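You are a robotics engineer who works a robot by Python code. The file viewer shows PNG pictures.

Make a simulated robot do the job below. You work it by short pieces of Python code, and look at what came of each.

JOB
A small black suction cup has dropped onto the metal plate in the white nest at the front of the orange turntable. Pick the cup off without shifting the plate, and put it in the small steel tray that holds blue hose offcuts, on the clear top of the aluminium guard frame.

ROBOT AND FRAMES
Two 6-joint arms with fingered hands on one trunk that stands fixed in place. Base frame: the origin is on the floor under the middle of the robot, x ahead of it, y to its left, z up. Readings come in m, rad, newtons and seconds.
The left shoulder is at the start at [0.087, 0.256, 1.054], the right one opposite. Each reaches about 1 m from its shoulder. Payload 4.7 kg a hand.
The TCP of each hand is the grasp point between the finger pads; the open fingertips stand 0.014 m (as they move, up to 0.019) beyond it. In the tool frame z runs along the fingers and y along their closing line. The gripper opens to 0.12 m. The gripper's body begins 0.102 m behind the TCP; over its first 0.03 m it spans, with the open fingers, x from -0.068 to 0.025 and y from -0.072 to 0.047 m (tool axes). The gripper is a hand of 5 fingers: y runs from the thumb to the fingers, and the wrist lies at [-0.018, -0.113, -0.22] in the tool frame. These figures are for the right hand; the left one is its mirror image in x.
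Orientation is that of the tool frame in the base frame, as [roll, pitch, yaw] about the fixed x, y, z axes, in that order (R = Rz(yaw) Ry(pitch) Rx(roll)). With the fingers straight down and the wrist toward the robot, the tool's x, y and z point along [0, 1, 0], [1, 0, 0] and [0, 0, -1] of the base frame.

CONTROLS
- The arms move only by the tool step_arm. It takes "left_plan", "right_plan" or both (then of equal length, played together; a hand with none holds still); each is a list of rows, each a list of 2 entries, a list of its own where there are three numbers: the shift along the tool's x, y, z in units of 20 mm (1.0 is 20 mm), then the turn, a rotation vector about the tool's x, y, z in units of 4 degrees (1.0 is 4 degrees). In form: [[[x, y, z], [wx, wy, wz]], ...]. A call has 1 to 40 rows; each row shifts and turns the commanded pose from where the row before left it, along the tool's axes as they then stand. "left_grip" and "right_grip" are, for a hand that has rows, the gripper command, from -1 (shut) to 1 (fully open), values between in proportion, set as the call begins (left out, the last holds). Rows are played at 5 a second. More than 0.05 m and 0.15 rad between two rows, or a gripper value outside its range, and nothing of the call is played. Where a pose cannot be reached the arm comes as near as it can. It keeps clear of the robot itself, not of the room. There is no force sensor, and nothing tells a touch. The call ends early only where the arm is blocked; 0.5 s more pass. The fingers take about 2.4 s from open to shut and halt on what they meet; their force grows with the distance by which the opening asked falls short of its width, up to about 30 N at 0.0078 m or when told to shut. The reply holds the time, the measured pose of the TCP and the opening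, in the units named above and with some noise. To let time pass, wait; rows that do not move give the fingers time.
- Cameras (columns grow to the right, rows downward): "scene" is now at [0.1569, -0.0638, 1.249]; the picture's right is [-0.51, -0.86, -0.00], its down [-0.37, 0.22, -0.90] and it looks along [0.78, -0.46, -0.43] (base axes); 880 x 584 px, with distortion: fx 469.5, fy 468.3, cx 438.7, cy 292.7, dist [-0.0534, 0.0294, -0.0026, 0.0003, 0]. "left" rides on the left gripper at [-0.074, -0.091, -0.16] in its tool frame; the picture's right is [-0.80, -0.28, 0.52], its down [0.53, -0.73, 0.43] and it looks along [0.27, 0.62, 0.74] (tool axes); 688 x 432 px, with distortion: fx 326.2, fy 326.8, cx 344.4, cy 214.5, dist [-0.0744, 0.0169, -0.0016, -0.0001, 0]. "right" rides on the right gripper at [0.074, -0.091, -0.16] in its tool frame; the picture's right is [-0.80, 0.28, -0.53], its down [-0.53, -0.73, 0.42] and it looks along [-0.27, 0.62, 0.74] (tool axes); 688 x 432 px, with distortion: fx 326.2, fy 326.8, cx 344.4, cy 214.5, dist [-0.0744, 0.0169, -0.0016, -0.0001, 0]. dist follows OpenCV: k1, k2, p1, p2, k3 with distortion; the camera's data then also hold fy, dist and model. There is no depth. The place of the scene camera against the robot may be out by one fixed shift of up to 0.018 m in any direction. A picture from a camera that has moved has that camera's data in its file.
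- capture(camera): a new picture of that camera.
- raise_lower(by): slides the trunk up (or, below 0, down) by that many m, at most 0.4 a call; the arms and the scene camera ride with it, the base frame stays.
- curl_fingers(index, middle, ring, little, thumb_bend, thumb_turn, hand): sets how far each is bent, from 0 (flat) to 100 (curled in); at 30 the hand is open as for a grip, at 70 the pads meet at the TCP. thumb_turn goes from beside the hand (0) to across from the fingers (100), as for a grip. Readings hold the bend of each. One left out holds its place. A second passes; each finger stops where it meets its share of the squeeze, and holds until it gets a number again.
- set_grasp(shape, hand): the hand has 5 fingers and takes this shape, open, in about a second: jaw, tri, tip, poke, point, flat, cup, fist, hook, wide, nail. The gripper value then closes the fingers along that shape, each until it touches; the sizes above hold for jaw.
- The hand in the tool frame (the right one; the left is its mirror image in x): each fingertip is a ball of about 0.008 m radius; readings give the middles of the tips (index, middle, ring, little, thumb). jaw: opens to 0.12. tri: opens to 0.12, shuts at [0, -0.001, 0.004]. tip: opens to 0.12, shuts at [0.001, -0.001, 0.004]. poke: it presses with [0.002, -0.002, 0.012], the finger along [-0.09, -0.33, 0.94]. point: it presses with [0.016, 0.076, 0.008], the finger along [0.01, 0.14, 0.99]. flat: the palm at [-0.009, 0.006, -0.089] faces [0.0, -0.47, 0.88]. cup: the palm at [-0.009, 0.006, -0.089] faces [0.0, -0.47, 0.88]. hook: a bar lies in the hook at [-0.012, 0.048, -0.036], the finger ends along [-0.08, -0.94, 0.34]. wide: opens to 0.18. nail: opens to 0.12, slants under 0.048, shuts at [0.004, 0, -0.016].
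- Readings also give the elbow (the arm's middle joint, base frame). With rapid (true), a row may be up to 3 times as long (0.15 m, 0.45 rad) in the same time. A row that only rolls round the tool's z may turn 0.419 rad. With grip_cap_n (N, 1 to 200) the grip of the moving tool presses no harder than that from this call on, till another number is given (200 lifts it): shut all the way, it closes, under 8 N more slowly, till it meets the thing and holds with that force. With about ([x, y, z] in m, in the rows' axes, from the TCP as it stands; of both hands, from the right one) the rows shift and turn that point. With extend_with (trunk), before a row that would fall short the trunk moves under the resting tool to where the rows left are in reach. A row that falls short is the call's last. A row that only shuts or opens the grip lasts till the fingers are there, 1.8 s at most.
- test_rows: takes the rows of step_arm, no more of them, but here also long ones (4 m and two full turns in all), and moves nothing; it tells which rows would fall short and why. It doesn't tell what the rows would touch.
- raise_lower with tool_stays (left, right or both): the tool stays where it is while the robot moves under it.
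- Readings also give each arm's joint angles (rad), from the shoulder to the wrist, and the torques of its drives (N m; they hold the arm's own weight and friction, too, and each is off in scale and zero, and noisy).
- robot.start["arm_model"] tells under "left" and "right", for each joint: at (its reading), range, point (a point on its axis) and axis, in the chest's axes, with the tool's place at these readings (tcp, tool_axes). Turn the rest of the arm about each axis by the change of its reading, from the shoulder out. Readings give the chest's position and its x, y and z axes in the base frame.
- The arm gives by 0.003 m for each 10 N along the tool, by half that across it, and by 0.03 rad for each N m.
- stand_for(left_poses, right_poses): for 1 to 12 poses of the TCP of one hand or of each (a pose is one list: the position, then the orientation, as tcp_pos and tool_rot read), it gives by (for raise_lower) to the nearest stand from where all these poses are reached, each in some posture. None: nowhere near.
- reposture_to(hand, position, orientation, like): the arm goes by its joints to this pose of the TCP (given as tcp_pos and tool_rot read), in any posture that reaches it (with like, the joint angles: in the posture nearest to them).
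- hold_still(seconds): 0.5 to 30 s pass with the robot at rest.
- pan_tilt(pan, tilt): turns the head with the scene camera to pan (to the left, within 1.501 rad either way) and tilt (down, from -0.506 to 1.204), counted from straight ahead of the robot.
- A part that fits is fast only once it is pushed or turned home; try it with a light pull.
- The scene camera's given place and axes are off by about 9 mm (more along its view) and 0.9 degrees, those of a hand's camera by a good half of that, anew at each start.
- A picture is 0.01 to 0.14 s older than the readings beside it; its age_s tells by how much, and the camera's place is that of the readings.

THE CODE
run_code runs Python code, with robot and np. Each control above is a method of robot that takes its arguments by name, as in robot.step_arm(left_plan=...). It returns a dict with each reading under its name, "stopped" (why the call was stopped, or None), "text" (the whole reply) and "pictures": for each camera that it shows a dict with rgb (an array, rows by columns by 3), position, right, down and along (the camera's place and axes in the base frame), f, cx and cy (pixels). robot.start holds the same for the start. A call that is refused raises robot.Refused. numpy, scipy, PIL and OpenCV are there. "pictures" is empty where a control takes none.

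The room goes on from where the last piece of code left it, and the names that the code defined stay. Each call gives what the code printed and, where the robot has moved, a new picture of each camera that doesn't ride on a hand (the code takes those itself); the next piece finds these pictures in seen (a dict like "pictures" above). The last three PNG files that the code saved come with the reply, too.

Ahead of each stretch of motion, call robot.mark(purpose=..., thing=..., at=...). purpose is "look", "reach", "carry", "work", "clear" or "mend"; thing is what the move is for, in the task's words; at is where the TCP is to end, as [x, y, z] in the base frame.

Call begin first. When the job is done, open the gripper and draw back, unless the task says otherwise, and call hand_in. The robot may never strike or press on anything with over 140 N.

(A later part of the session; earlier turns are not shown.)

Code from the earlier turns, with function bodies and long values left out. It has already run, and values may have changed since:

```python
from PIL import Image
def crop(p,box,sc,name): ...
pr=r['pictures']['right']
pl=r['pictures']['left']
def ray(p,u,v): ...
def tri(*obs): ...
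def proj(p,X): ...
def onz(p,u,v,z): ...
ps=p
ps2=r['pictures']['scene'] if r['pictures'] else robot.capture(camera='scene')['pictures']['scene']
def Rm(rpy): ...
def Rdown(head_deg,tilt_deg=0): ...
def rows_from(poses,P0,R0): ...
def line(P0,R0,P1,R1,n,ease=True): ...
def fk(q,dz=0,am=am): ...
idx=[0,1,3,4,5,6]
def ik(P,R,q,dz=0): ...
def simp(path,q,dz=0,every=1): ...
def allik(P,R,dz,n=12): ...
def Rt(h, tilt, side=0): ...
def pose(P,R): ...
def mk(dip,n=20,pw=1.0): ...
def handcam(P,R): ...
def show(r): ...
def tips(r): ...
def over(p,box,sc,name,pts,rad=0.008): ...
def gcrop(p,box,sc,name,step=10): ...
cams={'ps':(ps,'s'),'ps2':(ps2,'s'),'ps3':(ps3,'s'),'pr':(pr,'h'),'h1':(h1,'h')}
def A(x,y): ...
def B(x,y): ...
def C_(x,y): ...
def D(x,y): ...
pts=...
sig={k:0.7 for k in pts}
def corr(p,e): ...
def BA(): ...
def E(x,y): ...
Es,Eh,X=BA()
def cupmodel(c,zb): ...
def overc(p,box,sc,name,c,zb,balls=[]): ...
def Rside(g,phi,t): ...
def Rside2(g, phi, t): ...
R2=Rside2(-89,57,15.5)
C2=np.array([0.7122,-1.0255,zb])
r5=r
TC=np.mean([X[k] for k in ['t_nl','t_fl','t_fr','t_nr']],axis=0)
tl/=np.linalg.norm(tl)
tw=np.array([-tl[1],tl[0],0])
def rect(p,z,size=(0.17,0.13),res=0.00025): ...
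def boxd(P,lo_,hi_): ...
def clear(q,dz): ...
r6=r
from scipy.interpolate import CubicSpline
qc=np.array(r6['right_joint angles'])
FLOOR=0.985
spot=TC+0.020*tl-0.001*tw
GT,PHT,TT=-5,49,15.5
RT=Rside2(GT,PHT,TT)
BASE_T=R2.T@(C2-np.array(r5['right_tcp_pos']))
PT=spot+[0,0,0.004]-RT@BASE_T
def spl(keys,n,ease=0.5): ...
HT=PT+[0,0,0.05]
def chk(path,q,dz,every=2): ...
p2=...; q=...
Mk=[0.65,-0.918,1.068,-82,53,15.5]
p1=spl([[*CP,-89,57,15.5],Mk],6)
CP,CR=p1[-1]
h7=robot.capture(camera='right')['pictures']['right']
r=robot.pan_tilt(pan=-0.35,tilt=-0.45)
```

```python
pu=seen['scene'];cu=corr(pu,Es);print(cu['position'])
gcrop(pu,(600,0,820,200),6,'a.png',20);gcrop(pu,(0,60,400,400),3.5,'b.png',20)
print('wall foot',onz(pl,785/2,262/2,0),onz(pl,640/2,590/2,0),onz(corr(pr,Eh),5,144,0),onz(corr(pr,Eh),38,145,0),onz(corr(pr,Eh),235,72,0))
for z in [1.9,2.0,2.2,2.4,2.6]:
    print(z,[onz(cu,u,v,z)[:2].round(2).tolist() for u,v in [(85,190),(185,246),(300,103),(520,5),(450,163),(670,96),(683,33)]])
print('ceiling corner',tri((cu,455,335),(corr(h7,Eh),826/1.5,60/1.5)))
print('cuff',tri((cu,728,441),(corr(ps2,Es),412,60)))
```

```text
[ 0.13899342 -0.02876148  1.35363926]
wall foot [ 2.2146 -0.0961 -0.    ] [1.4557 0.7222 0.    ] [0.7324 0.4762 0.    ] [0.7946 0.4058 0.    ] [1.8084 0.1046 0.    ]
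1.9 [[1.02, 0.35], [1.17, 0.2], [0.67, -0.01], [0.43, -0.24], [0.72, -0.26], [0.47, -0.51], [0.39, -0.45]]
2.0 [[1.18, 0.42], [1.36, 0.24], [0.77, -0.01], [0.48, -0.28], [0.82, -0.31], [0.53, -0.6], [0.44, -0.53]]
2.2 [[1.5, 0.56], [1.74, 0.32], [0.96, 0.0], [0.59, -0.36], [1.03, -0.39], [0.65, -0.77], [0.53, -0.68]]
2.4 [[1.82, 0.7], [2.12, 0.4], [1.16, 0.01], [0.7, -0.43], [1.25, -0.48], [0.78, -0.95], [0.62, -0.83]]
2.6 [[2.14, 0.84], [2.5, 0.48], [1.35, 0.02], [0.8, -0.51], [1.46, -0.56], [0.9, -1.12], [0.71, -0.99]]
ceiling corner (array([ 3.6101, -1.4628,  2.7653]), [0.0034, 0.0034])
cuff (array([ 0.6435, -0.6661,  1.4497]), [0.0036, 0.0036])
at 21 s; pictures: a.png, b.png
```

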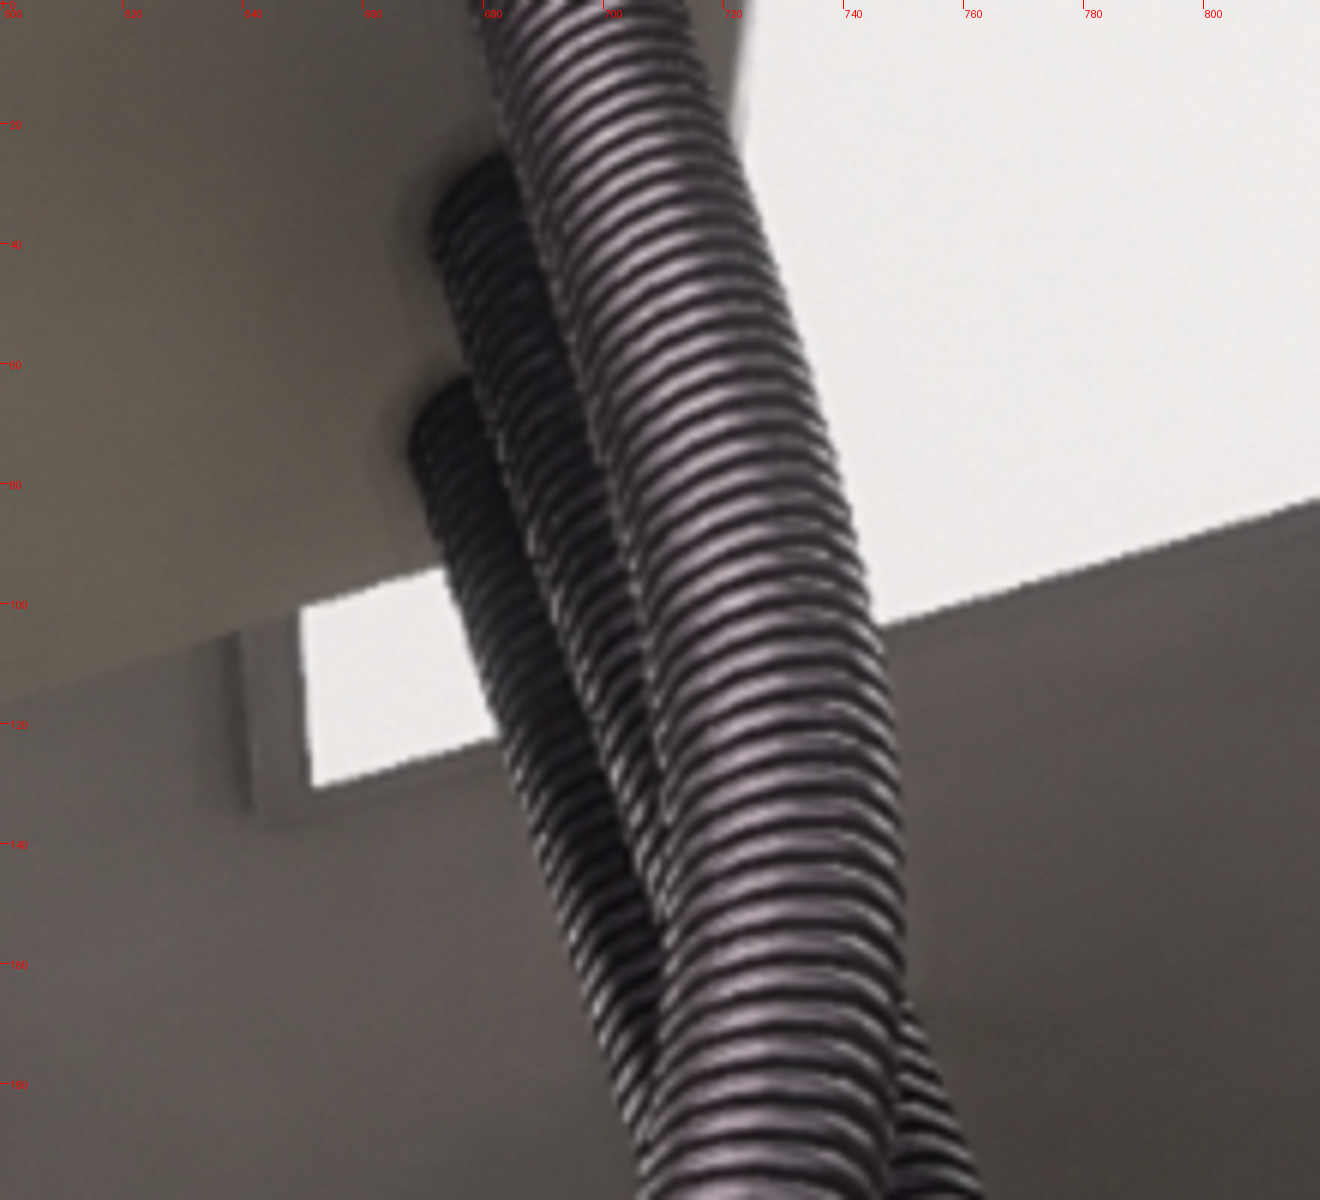

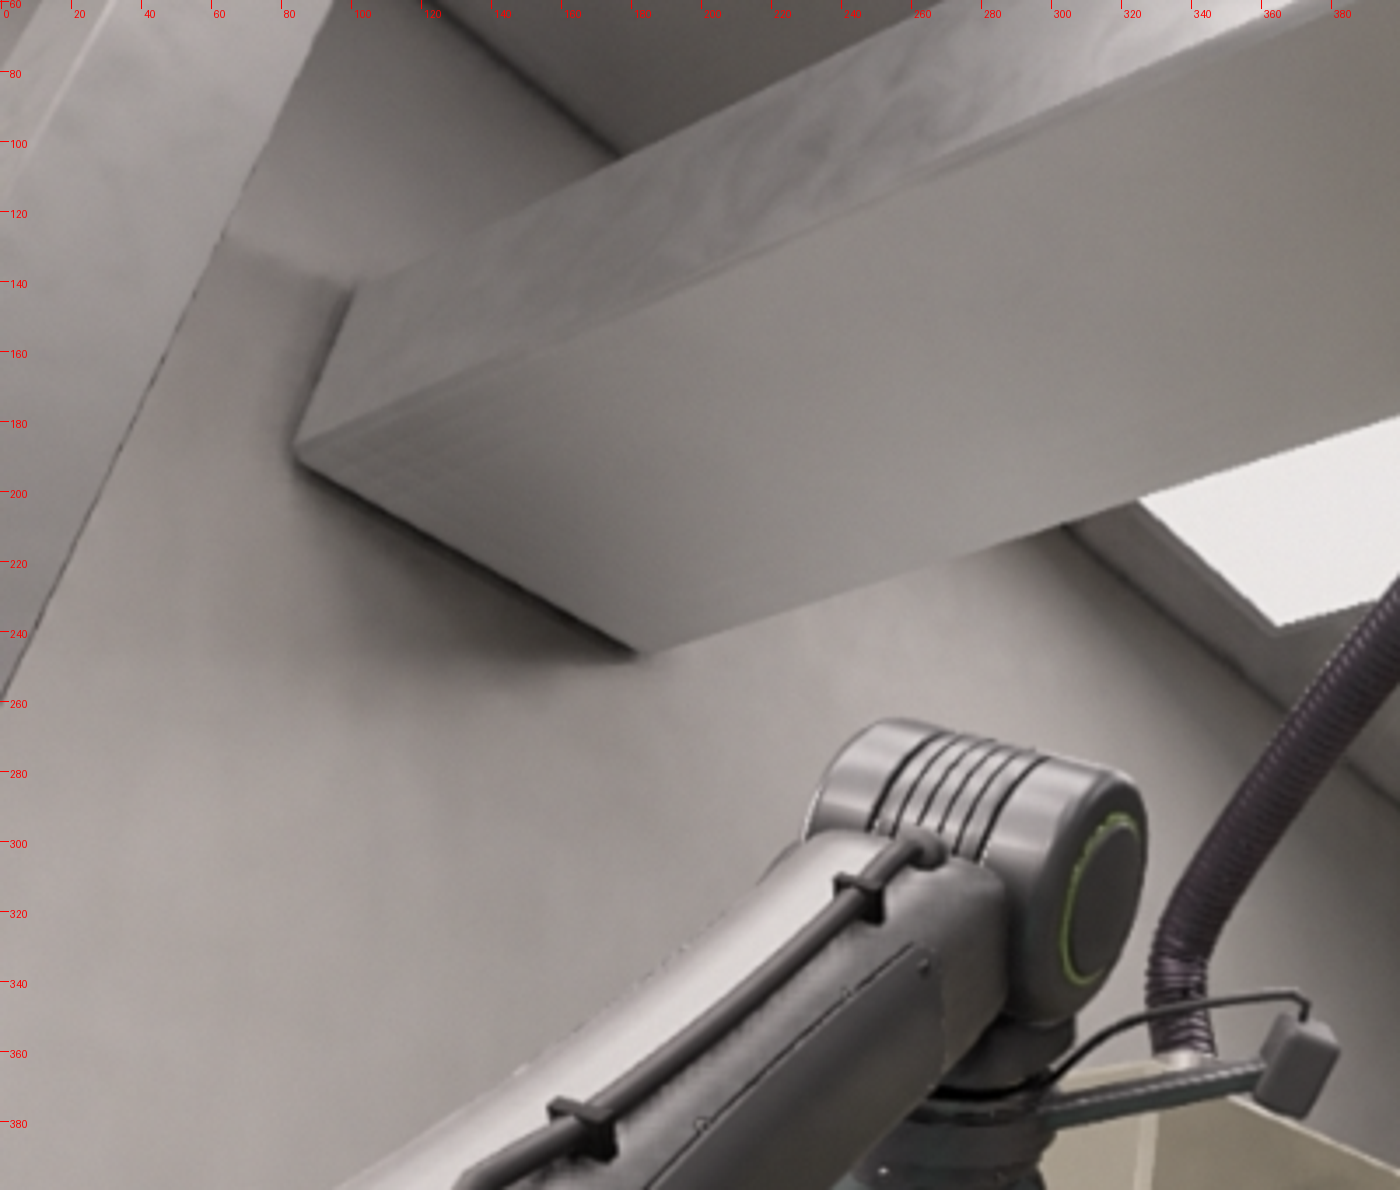

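```python
robot.mark(purpose='carry',thing='suction cup',at=Mk[:3])
r=robot.raise_lower(by=0.4,tool_stays='right');show(r);print(r['left_tcp_pos'],r['trunk travel left (down, up)'])
r=robot.pan_tilt(pan=-0.6,tilt=0.8);r8=r
h8=robot.capture(camera='right')['pictures']['right']
crop(h8,(0,0,688,432),1.5,'a.png')
```

```text
stopped None
clock 28.0
right_tcp_pos [0.6501, -0.9193, 1.068]
right_tool_rot [2.713, 0.878, 1.372]
right_width 0.0024
right_shape jaw
right_bend [67.0, 71.0, 71.0, 71.0, 68.0, 100.0]
right_fingertips [[0.0078, 0.0118, 0.005], [-0.0128, 0.0046, 0.0037], [-0.0333, 0.0031, -0.0008], [-0.0507, 0.0053, -0.0144], [0.0007, -0.0125, 0.0042]]
right_joint angles [0.243, 1.035, 0.0, 1.051, 0.319, -0.339, -0.22]
right_joint torques [16.09, 27.31, -0.96, 6.15, -0.37, 1.16, 0.19]
right_elbow [0.1818, -0.6286, 1.2186]
chest position [0.0065, -0.0047, 1.4181]
[0.7065, -0.0512, 1.717] [-0.896, 0.044]
at 30 s; pictures: scene, a.png
```

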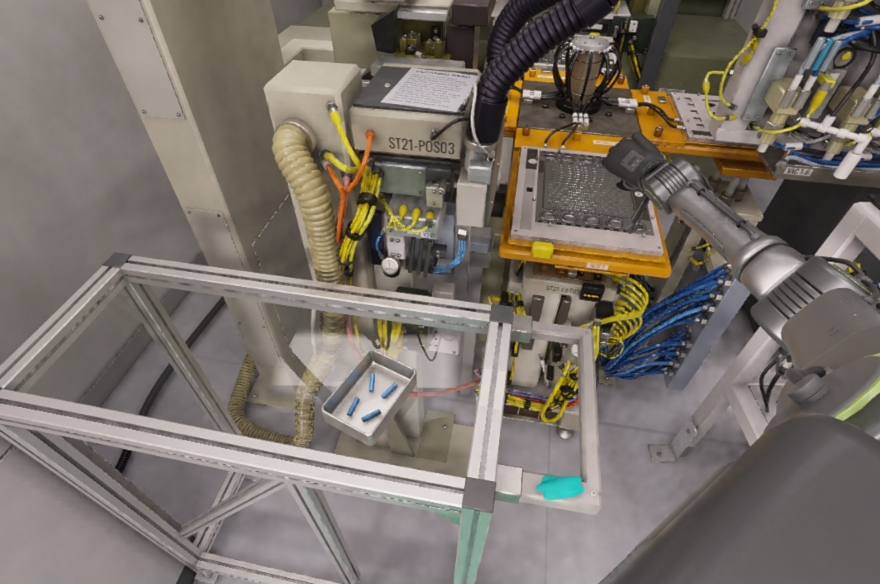

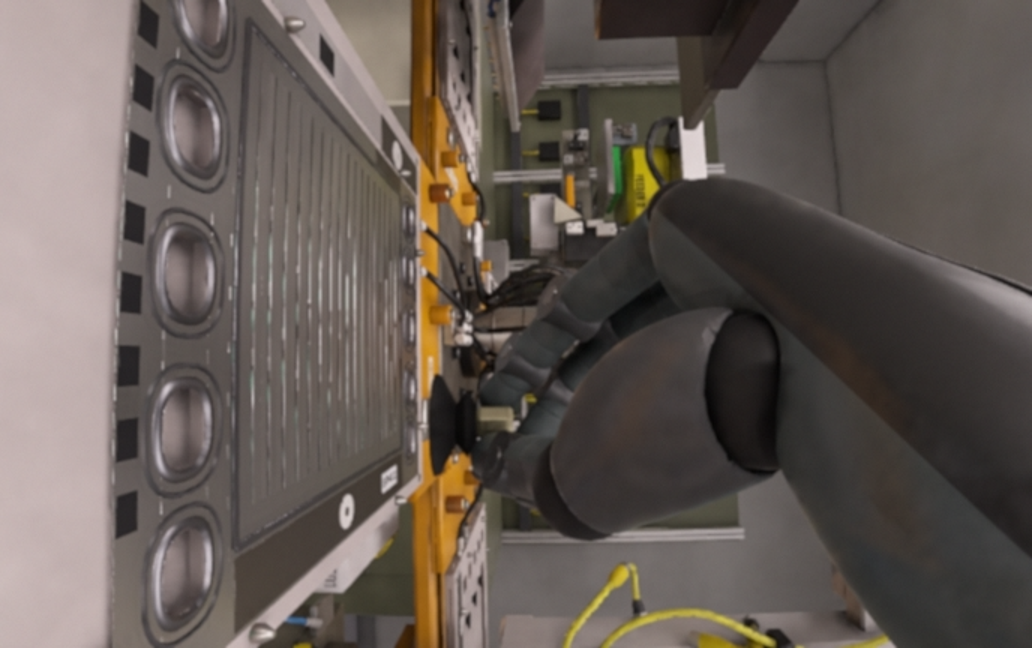

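```python
ps8=seen['scene'];c8=corr(ps8,Es)
gcrop(ps8,(310,340,430,455),10,'a.png');gcrop(ps,(275,300,450,435),7,'b.png')
W=Image.new('RGB',(1360,1040))
for i,(p_,z) in enumerate([(c8,0.9887),(corr(ps,Es),0.9887),(c8,1.0146),(corr(ps,Es),1.0146)]): W.paste(rect(p_,z),((i%2)*680,(i//2)*520))
W.save('c.png')
p2=spl([Mk,[0.585,-0.76,1.082,-68,52,15.5],[0.53,-0.56,1.09,-47,51,15.5],[0.515,-0.37,1.088,-24,49.5,15.5],[*HT,GT,PHT,TT]],26)
print(robot.test_rows(right_plan=rows_from(p2+[(PT+[0,0,0.02],RT),(PT,RT)],CP,CR))['text'])
print(robot.test_rows(right_plan=[[[0,0,0],[0,0,0]]])['text'],np.round([CP+CR@np.array(t) for t in r8['right_fingertips']],4)[[0,4]])
```

```text
every row is in reach
right fingertips at the last pose, as now bent (base frame): [[0.531, -0.195, 1.02], [0.543, -0.208, 1.034], [0.552, -0.215, 1.051], [0.553, -0.218, 1.073], [0.532, -0.221, 1.019]]
every row is in reach
right fingertips at the last pose, as now bent (base frame): [[0.664, -0.915, 1.063], [0.654, -0.928, 1.078], [0.649, -0.938, 1.095], [0.645, -0.938, 1.118], [0.639, -0.922, 1.062]] [[ 0.6636 -0.9154  1.0623]
 [ 0.6393 -0.9225  1.0617]]
at 30 s; pictures: scene, a.png, b.png, c.png
```

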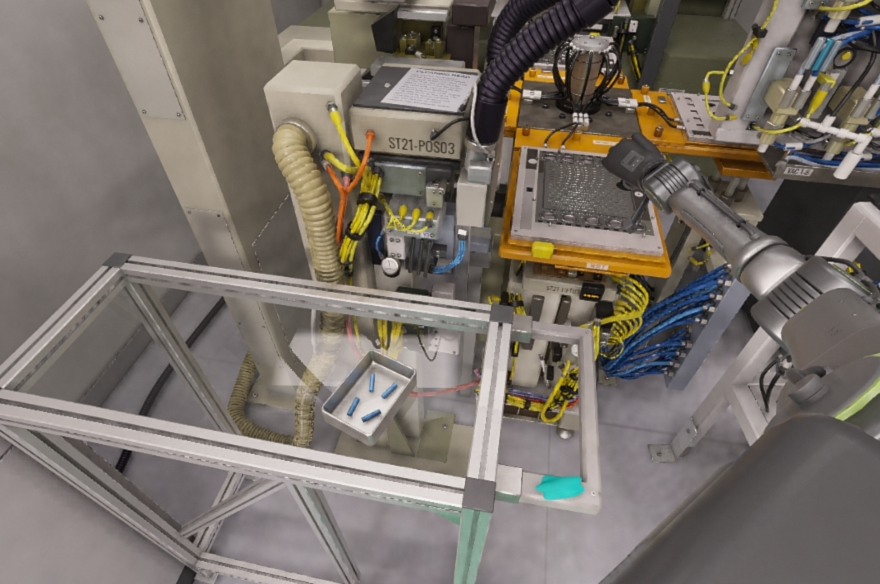

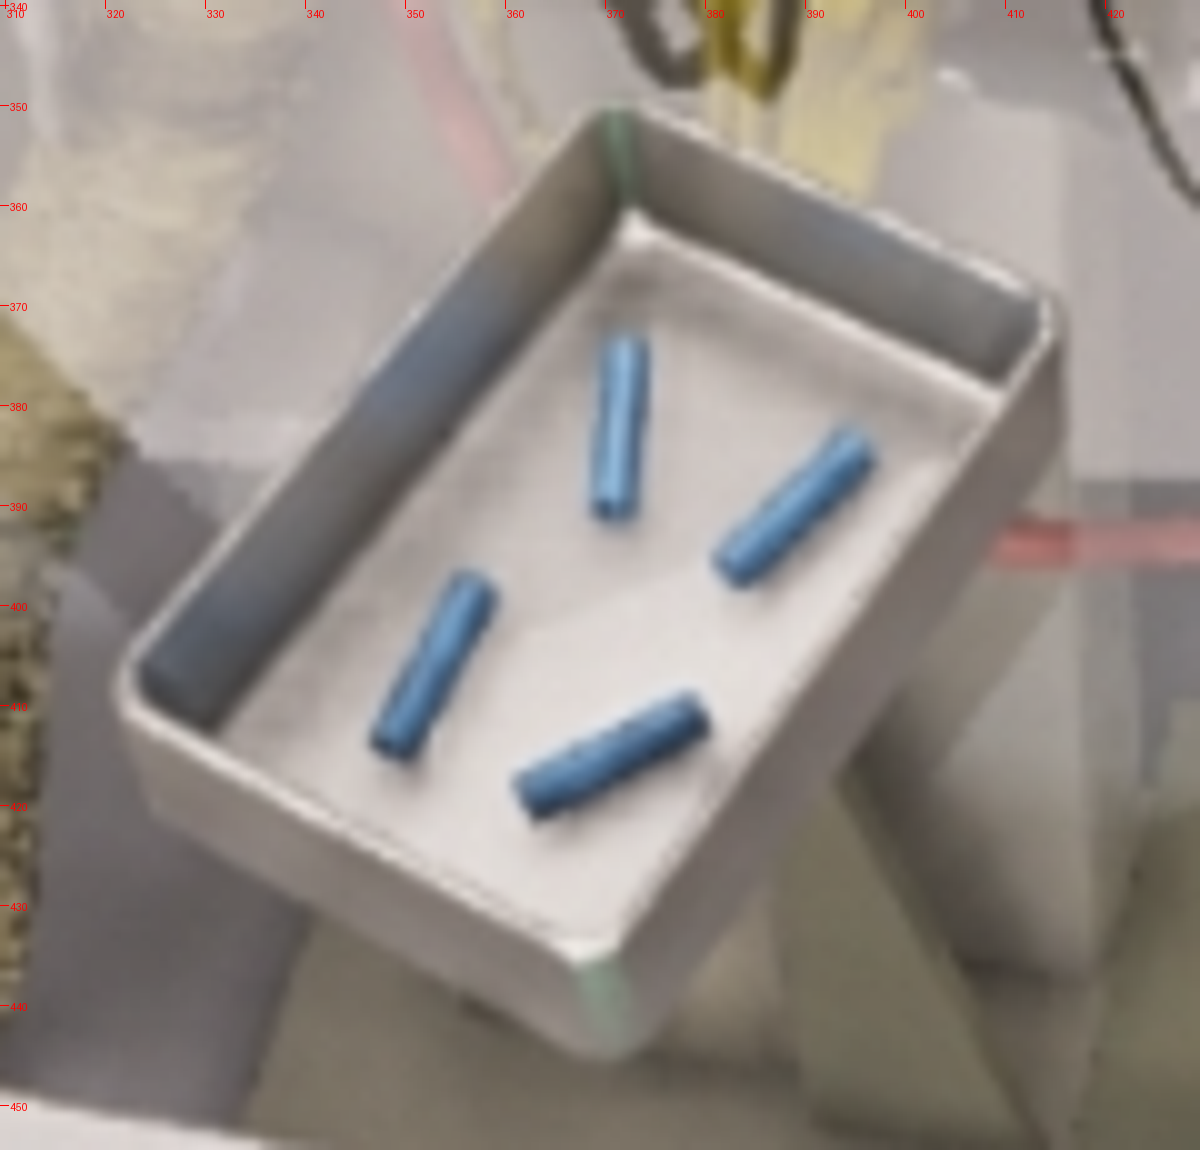

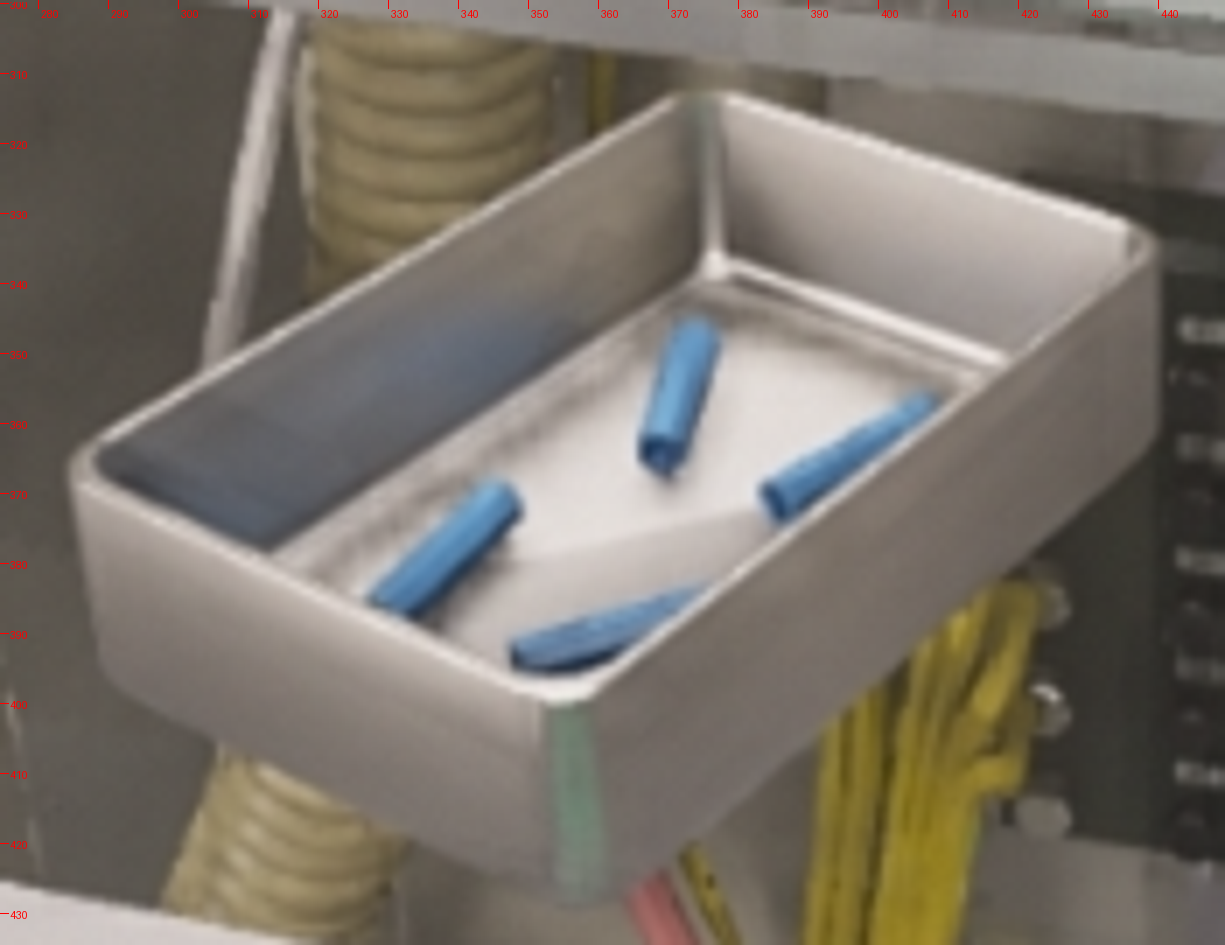

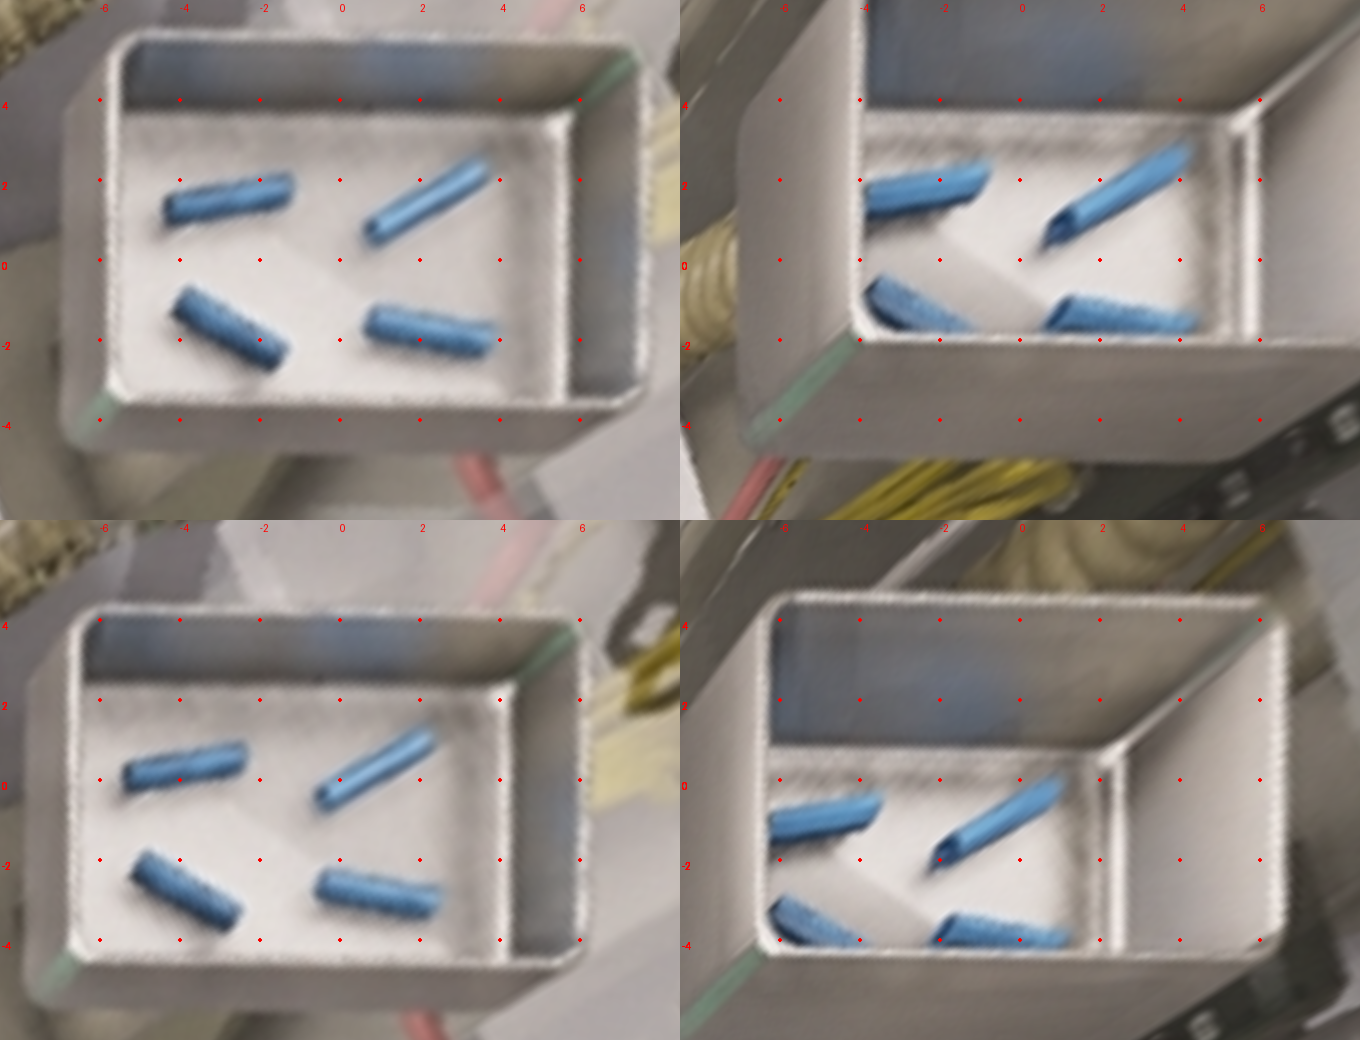

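```python
gcrop(ps8,(490,130,680,285),7,'a.png');gcrop(pr,(95,35,235,140),9,'b.png');gcrop(ps2,(10,445,250,584),5,'c.png',20)
```

```text
at 30 s; pictures: a.png, b.png, c.png
```

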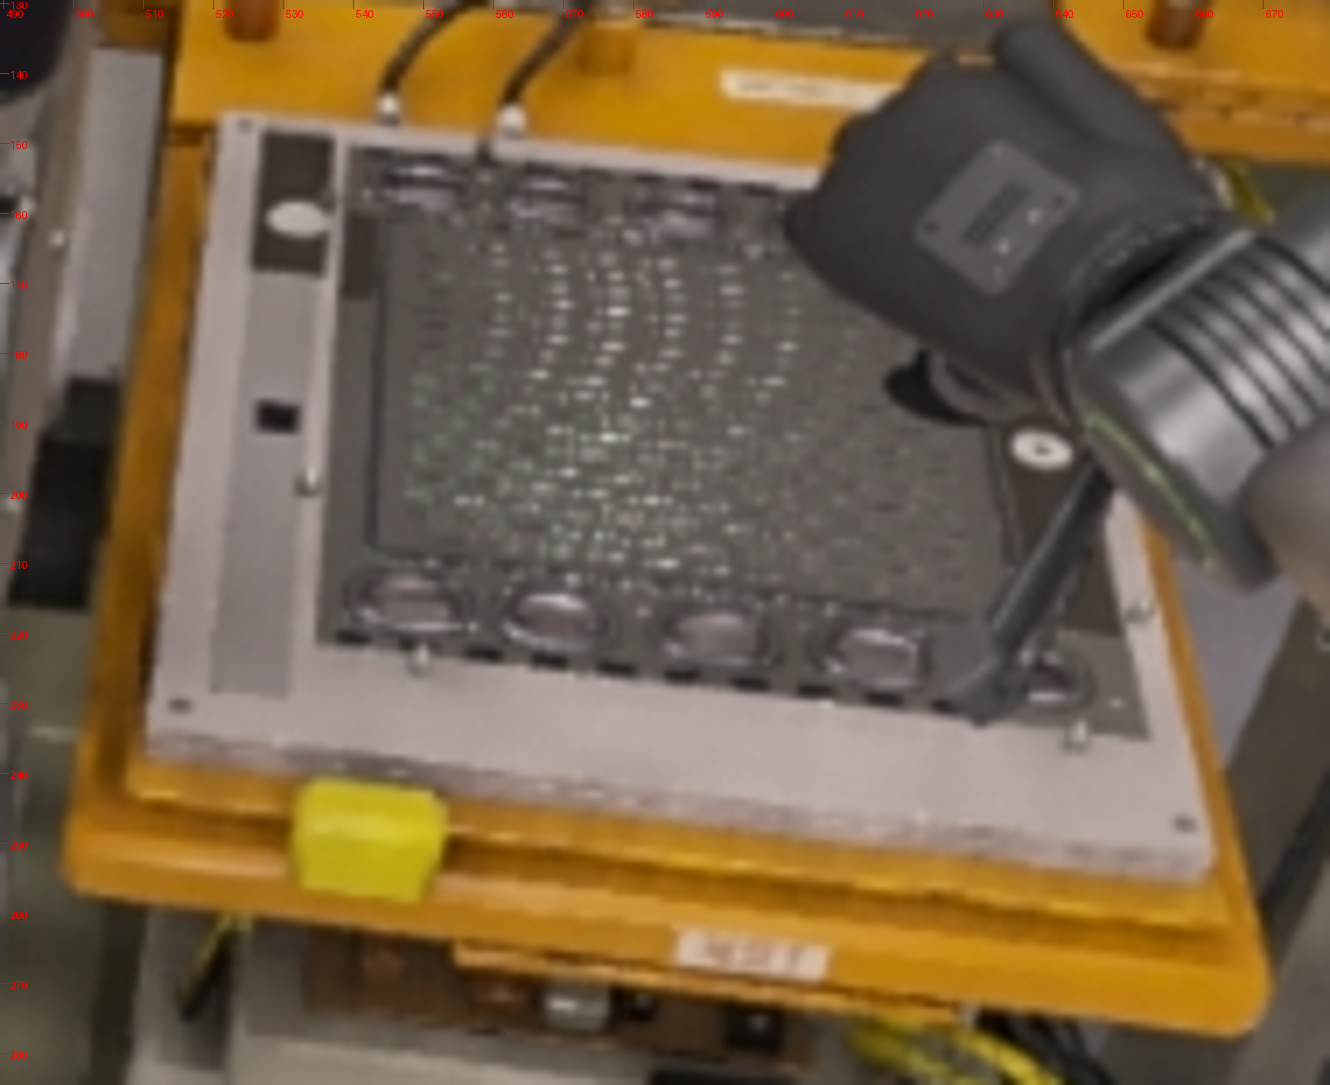

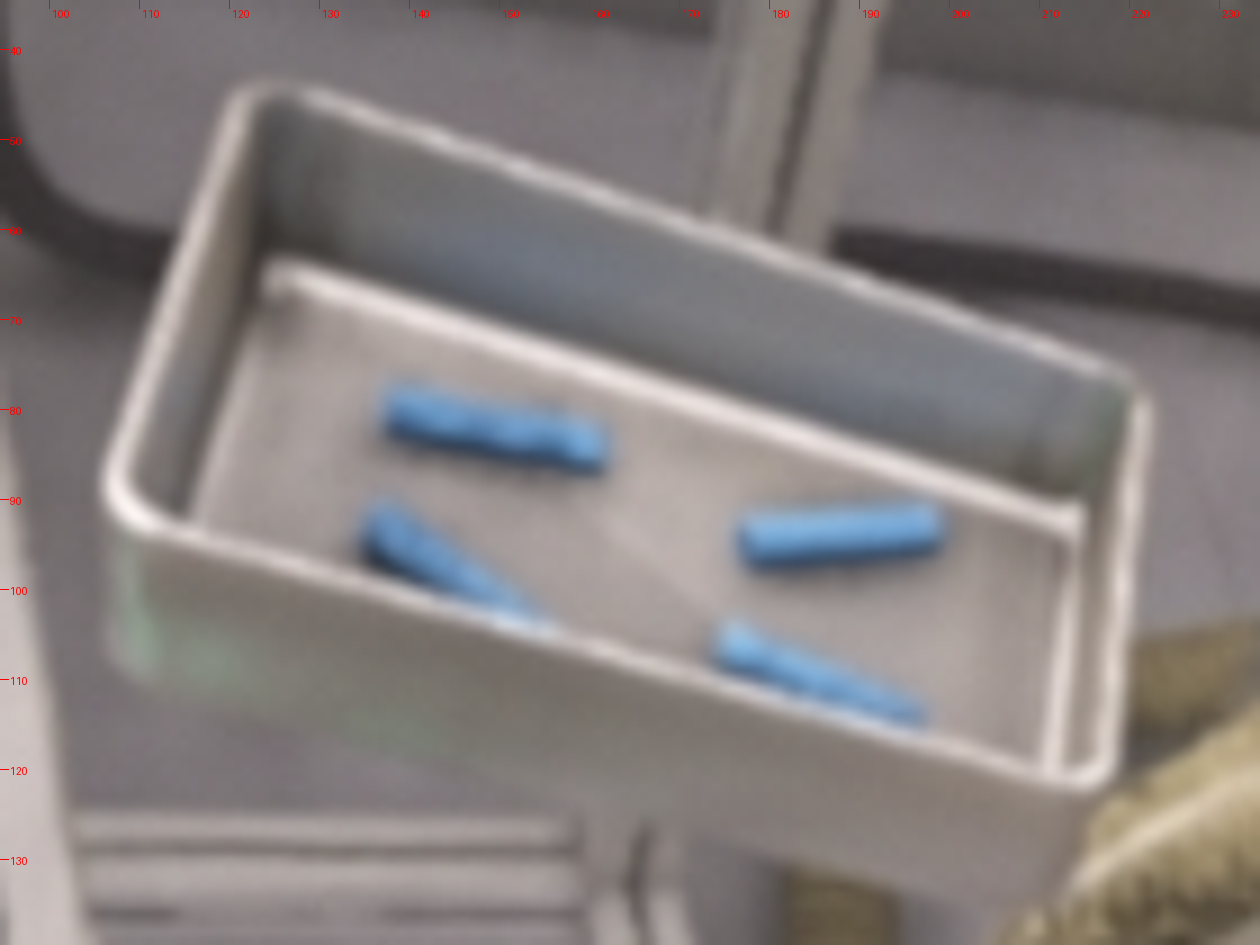

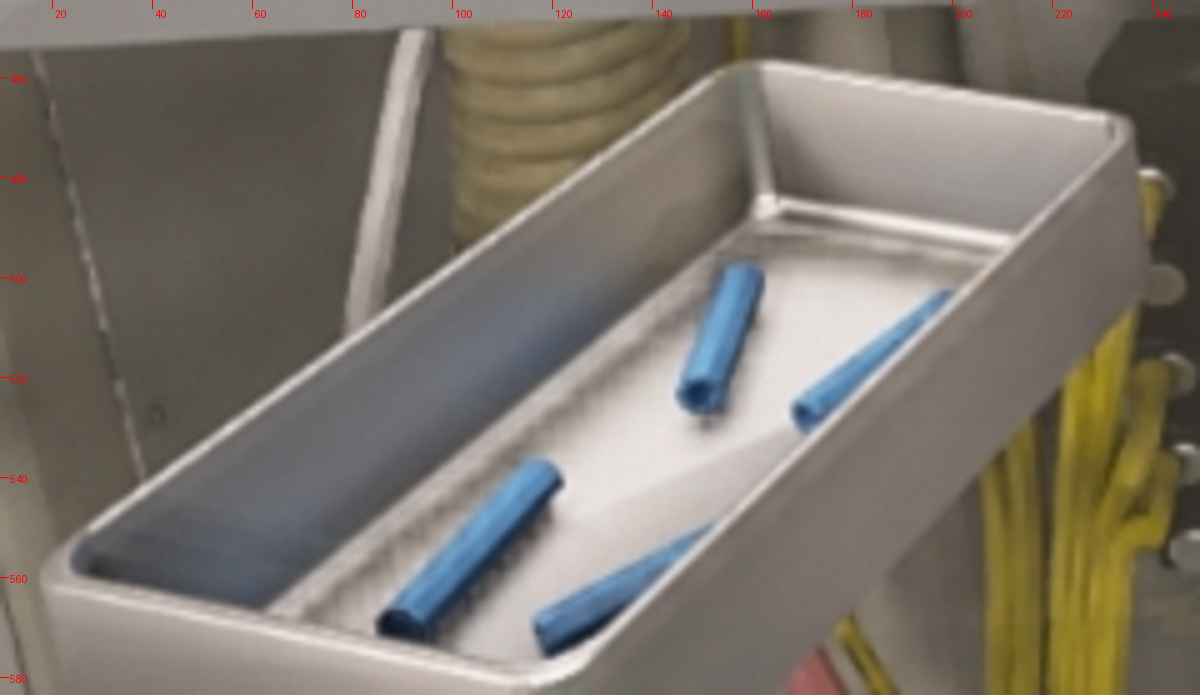

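```python
cams['ps8']=(ps8,'s')
def F(x,y): return ('ps8',490+x/7-.5,130+y/7-.5)
def G8(x,y): return ('ps8',310+x/10-.5,340+y/10-.5)
def S1(x,y): return ('ps',275+x/7-.5,300+y/7-.5)
def S2_(x,y): return ('ps2',10+x/5-.5,445+y/5-.5)
def R1(x,y): return ('pr',95+x/9-.5,35+y/9-.5)
for n,xy in dict(holeL=(180,706),sq=(278,417),oval=(298,219),holeBL=(245,125),greyFL=(210,690),greyFR=(287,697),plateFR=(1151,741),nestlabel=(753,956),circle=(1041,449)).items(): pts[n].append(F(*xy))
pts['blue1']=[S1(679,393),S2_(721,337),R1(840,535),G8(620,428)];sig['blue1']=0.7
pts['blue2']=[S2_(471,549),R1(496,428),G8(434,666)];sig['blue2']=0.7
pts['blue3end']=[S1(773,502),S2_(802,415),R1(722,645),G8(728,573)];sig['blue3end']=1.0
pts['t_nl']=[S1(82,467),S2_(58,568),R1(255,92),G8(124,685)]
pts['t_fl']=[S1(700,92),S2_(745,64),R1(1135,385),G8(620,103)]
pts['t_fr']=[S1(1150,242),S2_(1122,125),R1(1100,775),G8(1050,305)]
pts['t_nr']=[S1(562,695),S2_(548,678),R1(122,505),G8(592,955)]
Es,Eh,X=BA()
c8=corr(ps8,Es)
zo=np.mean([X[k][2] for k in('blue1','blue2','blue3end')])
oA=[onz(c8,*G8(x,y)[1:],zo) for x,y in [(612,515),(628,338)]];oB=[onz(c8,*G8(x,y)[1:],zo) for x,y in [(728,573),(862,442)]]
print(zo,oA,oB)
print('guard caps',tri((c8,479,493),(corr(ps,Es),555,499)),tri((c8,503,314),(corr(ps,Es),563,296)))
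```

```text
cost 19.425598918754996 224 scene [-0.0057 -0.0037 -0.0109  0.0089  0.0021 -0.0022] hand [ 0.0017  0.0016 -0.0018  0.0045  0.0082 -0.0059]
holeL [ 0.7371 -0.6769  0.9599] [0.0012 0.001  0.0011]
sq [ 0.8456 -0.8166  0.9601] [0.0013 0.001  0.0012]
oval [ 0.9459 -0.9181  0.9601] [0.0019 0.0014 0.0012]
holeBL [ 1.0134 -0.9504  0.9602] [0.0023 0.0016 0.0012]
greyFL [ 0.7393 -0.6908  0.9599] [0.0012 0.001  0.0012]
greyFR [ 0.7211 -0.7085  0.96  ] [0.0012 0.001  0.0012]
label [ 0.7359 -1.0906  0.9616] [0.0023 0.004  0.0018]
plateFR [ 0.5472 -0.9253  0.9614] [0.001  0.002  0.0015]
nestlabel [ 0.5721 -0.7777  0.9234] [0.001  0.0013 0.0015]
peg [ 0.8636 -1.3562  0.9741] [0.0048 0.0103 0.0032]
top [ 0.6841 -0.9355  0.9911] [0.0014 0.002  0.0015]
base [ 0.6839 -0.9357  0.9629] [0.0014 0.002  0.0014]
t_nl [ 0.5261 -0.1157  1.017 ] [0.002  0.0011 0.0016]
t_fl [ 0.5821 -0.2273  1.0171] [0.0024 0.0013 0.0017]
t_fr [ 0.5084 -0.2647  1.0168] [0.002  0.0014 0.0017]
t_nr [ 0.4516 -0.1522  1.0167] [0.0017 0.0011 0.0016]
screw [ 0.2306 -0.4085  0.8988] [0.0011 0.0024 0.0034]
gauge [ 0.7969 -0.3824  0.9625] [0.0084 0.0035 0.0048]
blue1 [ 0.5431 -0.2044  0.9902] [0.0016 0.001  0.0015]
gland [ 0.771  -0.4782  1.2337] [0.0084 0.0039 0.0022]
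circle [ 0.6753 -1.0307  0.9622] [0.001  0.0022 0.0015]
blue2 [ 0.5212 -0.1596  0.9901] [0.0015 0.001  0.0016]
blue3end [ 0.5108 -0.2051  0.9903] [0.0019 0.0011 0.0018]
0.9902153680939044 [array([ 0.5292, -0.195 ,  0.9902]), array([ 0.5571, -0.2132,  0.9902])] [array([ 0.5099, -0.2048,  0.9902]), array([ 0.519 , -0.2342,  0.9902])]
guard caps (array([ 0.305 , -0.2352,  0.9986]), [0.0008, 0.0008]) (array([ 0.5306, -0.4608,  1.0025]), [0.0006, 0.0006])
at 30 s; pictures: none, as the robot has not moved
```

```python
spot=np.array([0.526,-0.2078,0.998])
GT,PHT,TT=3,46,14
RT=Rside2(GT,PHT,TT);PT=spot-RT@BASE_T;HT=PT+[0,0,0.04]
print(PT,'cup tilt',np.degrees(np.arccos((RT@R2.T)[2,2])))
p2=spl([Mk,[0.585,-0.76,1.085,-66,51.5,15.3],[0.532,-0.56,1.095,-43,49.5,15],[0.517,-0.37,1.092,-18,47.5,14.5],[*HT,GT,PHT,TT]],26)
q=chk(p2+[(PT+[0,0,0.02],RT),(PT,RT)],np.array(r8['right_joint angles']),0.4,4)
rows=rows_from(p2,CP,CR)
print(max(np.linalg.norm(x[0]) for x in rows)*0.02,max(np.linalg.norm(x[1]) for x in rows)*np.radians(4))
tt=robot.test_rows(right_plan=rows+rows_from([(PT,RT)],HT,RT))['text'];print(tt)
if tt.startswith('every row'):
    robot.mark(purpose='carry',thing='suction cup',at=PT.round(4).tolist())
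    r=robot.step_arm(right_plan=rows);show(r);r9=r;CP,CR=HT,RT
    h9=robot.capture(camera='right')['pictures']['right']
    over(corr(h9,Eh),(0,0,688,432),2,'a.png',oA+oB+[X[k] for k in['t_nl','t_fl','t_fr','t_nr']],0.003)
```

```text
[ 0.53124743 -0.20631412  1.02754959] cup tilt 10.741326747329067
2 [ 0.636 -0.887  1.072] [ 0.16  1.05  1.18  0.31 -0.36 -0.17] 0.0 elb [ 0.16 -0.63  1.22] clr 0.291 unit 0.205 camz 1.086
6 [ 0.598 -0.795  1.082] [-0.07  1.13  1.55  0.23 -0.41  0.04] 0.0 elb [ 0.08 -0.65  1.24] clr 0.302 unit 0.173 camz 1.099
10 [ 0.557 -0.673  1.091] [-0.27  1.2   1.89  0.16 -0.39  0.16] 0.0 elb [ 0.02 -0.66  1.27] clr 0.299 unit 0.126 camz 1.112
14 [ 0.528 -0.536  1.096] [-0.32  1.16  2.13  0.42 -0.38 -0.19] 0.0 elb [ 0.   -0.66  1.25] clr 0.286 unit 0.117 camz 1.122
18 [ 0.517 -0.4    1.094] [-0.21  0.95  2.26  0.96 -0.58 -0.88] 0.0 elb [ 0.02 -0.61  1.17] clr 0.257 unit 0.199 camz 1.126
22 [ 0.522 -0.285  1.081] [-0.05  0.64  2.28  1.13 -0.94 -1.22] 0.0 elb [ 0.08 -0.52  1.08] clr 0.215 unit 0.281 camz 1.117
26 [ 0.531 -0.206  1.068] [ 0.05  0.41  2.22  1.14 -1.2  -1.39] 0.0 elb [ 0.12 -0.44  1.03] clr 0.155 unit 0.333 camz 1.106
0.035475110386483724 0.08157338059179592
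every row is in reach
right fingertips at the last pose, as now bent (base frame): [[0.528, -0.193, 1.022], [0.542, -0.202, 1.036], [0.554, -0.208, 1.052], [0.556, -0.21, 1.075], [0.534, -0.218, 1.022]]
stopped None
clock 36.2
right_tcp_pos [0.5322, -0.2057, 1.0704]
right_tool_rot [2.794, 0.769, 2.948]
right_width 0.0022
right_shape jaw
right_bend [67.0, 71.0, 71.0, 71.0, 68.0, 100.0]
right_fingertips [[0.0078, 0.0118, 0.005], [-0.0128, 0.0046, 0.0037], [-0.0333, 0.0031, -0.0008], [-0.0507, 0.0053, -0.0144], [0.0008, -0.0114, 0.0035]]
right_joint angles [0.047, 0.415, 0.0, 2.244, 1.138, -1.201, -1.375]
right_joint torques [12.3, 6.33, -0.75, 7.76, 0.77, 1.39, 0.08]
right_elbow [0.1233, -0.439, 1.03]
right joints allow a turn about the tool's z of [1.571, -1.047]
chest position [0.0056, -0.0014, 1.4185]
at 36 s; pictures: scene, a.png
```

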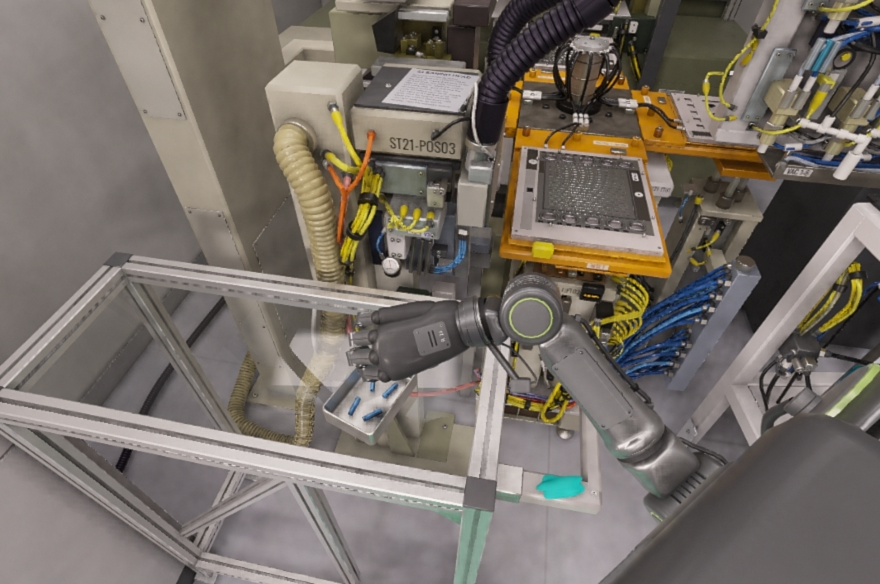

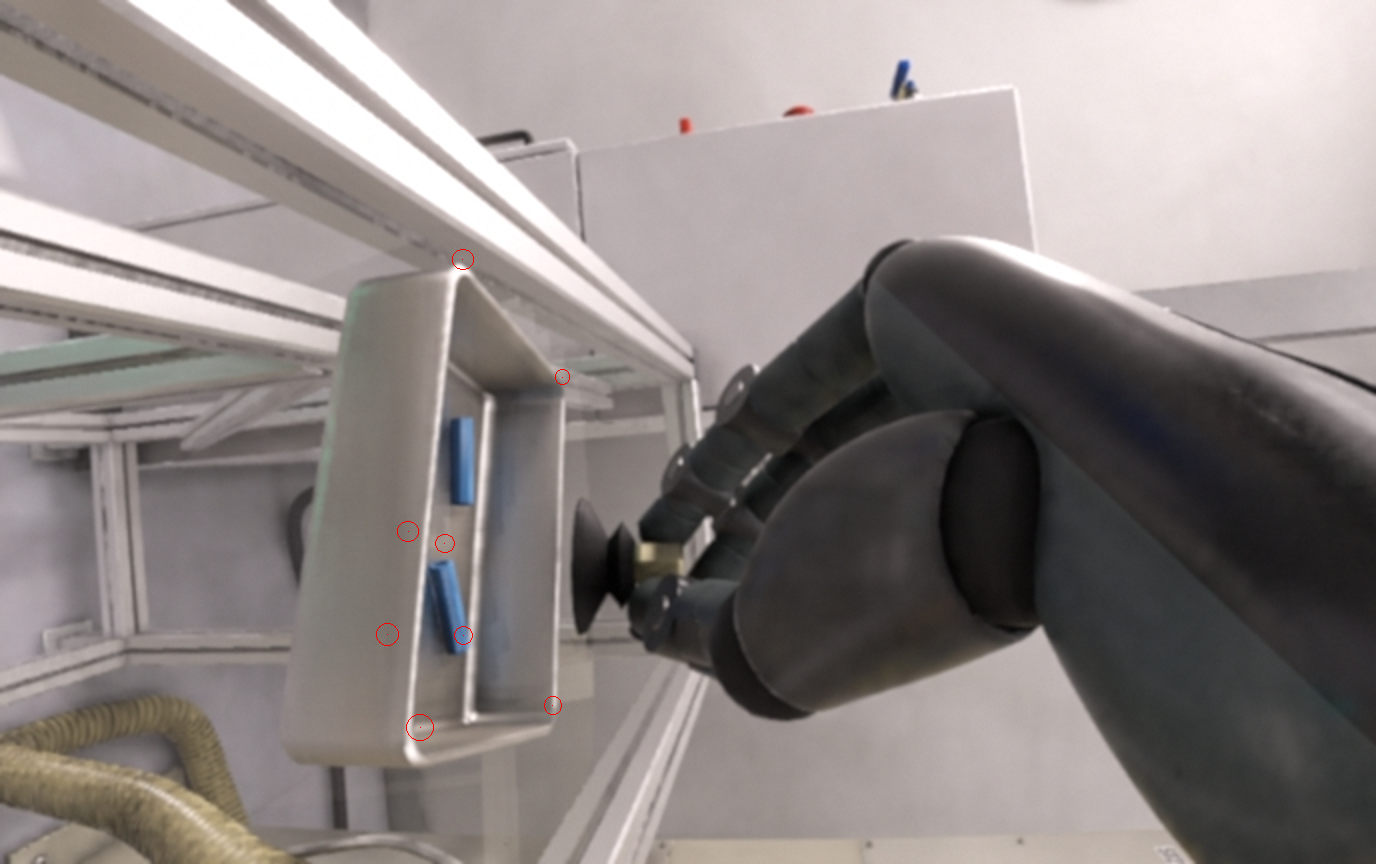

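```python
h9b=robot.capture(camera='right')['pictures']['right']
print(h9['position'],h9b['position'],h9['along'],h9b['along'])
c9=corr(h9b,Eh)
over(c9,(130,120,380,400),4.5,'a.png',oA+oB+[X[k] for k in['t_nl','t_fl','t_fr','t_nr']],0.003)
s9=robot.capture(camera='scene')['pictures']['scene']
over(corr(s9,Es),(310,290,440,450),7,'b.png',oA+oB+[X[k] for k in['t_nl','t_fl','t_fr','t_nr']],0.003)
```

```text
[ 0.3711 -0.3179  1.1044] [ 0.3711 -0.3179  1.1044] [ 0.676   0.7196 -0.1591] [ 0.676   0.7196 -0.1591]
at 36 s; pictures: a.png, b.png
```

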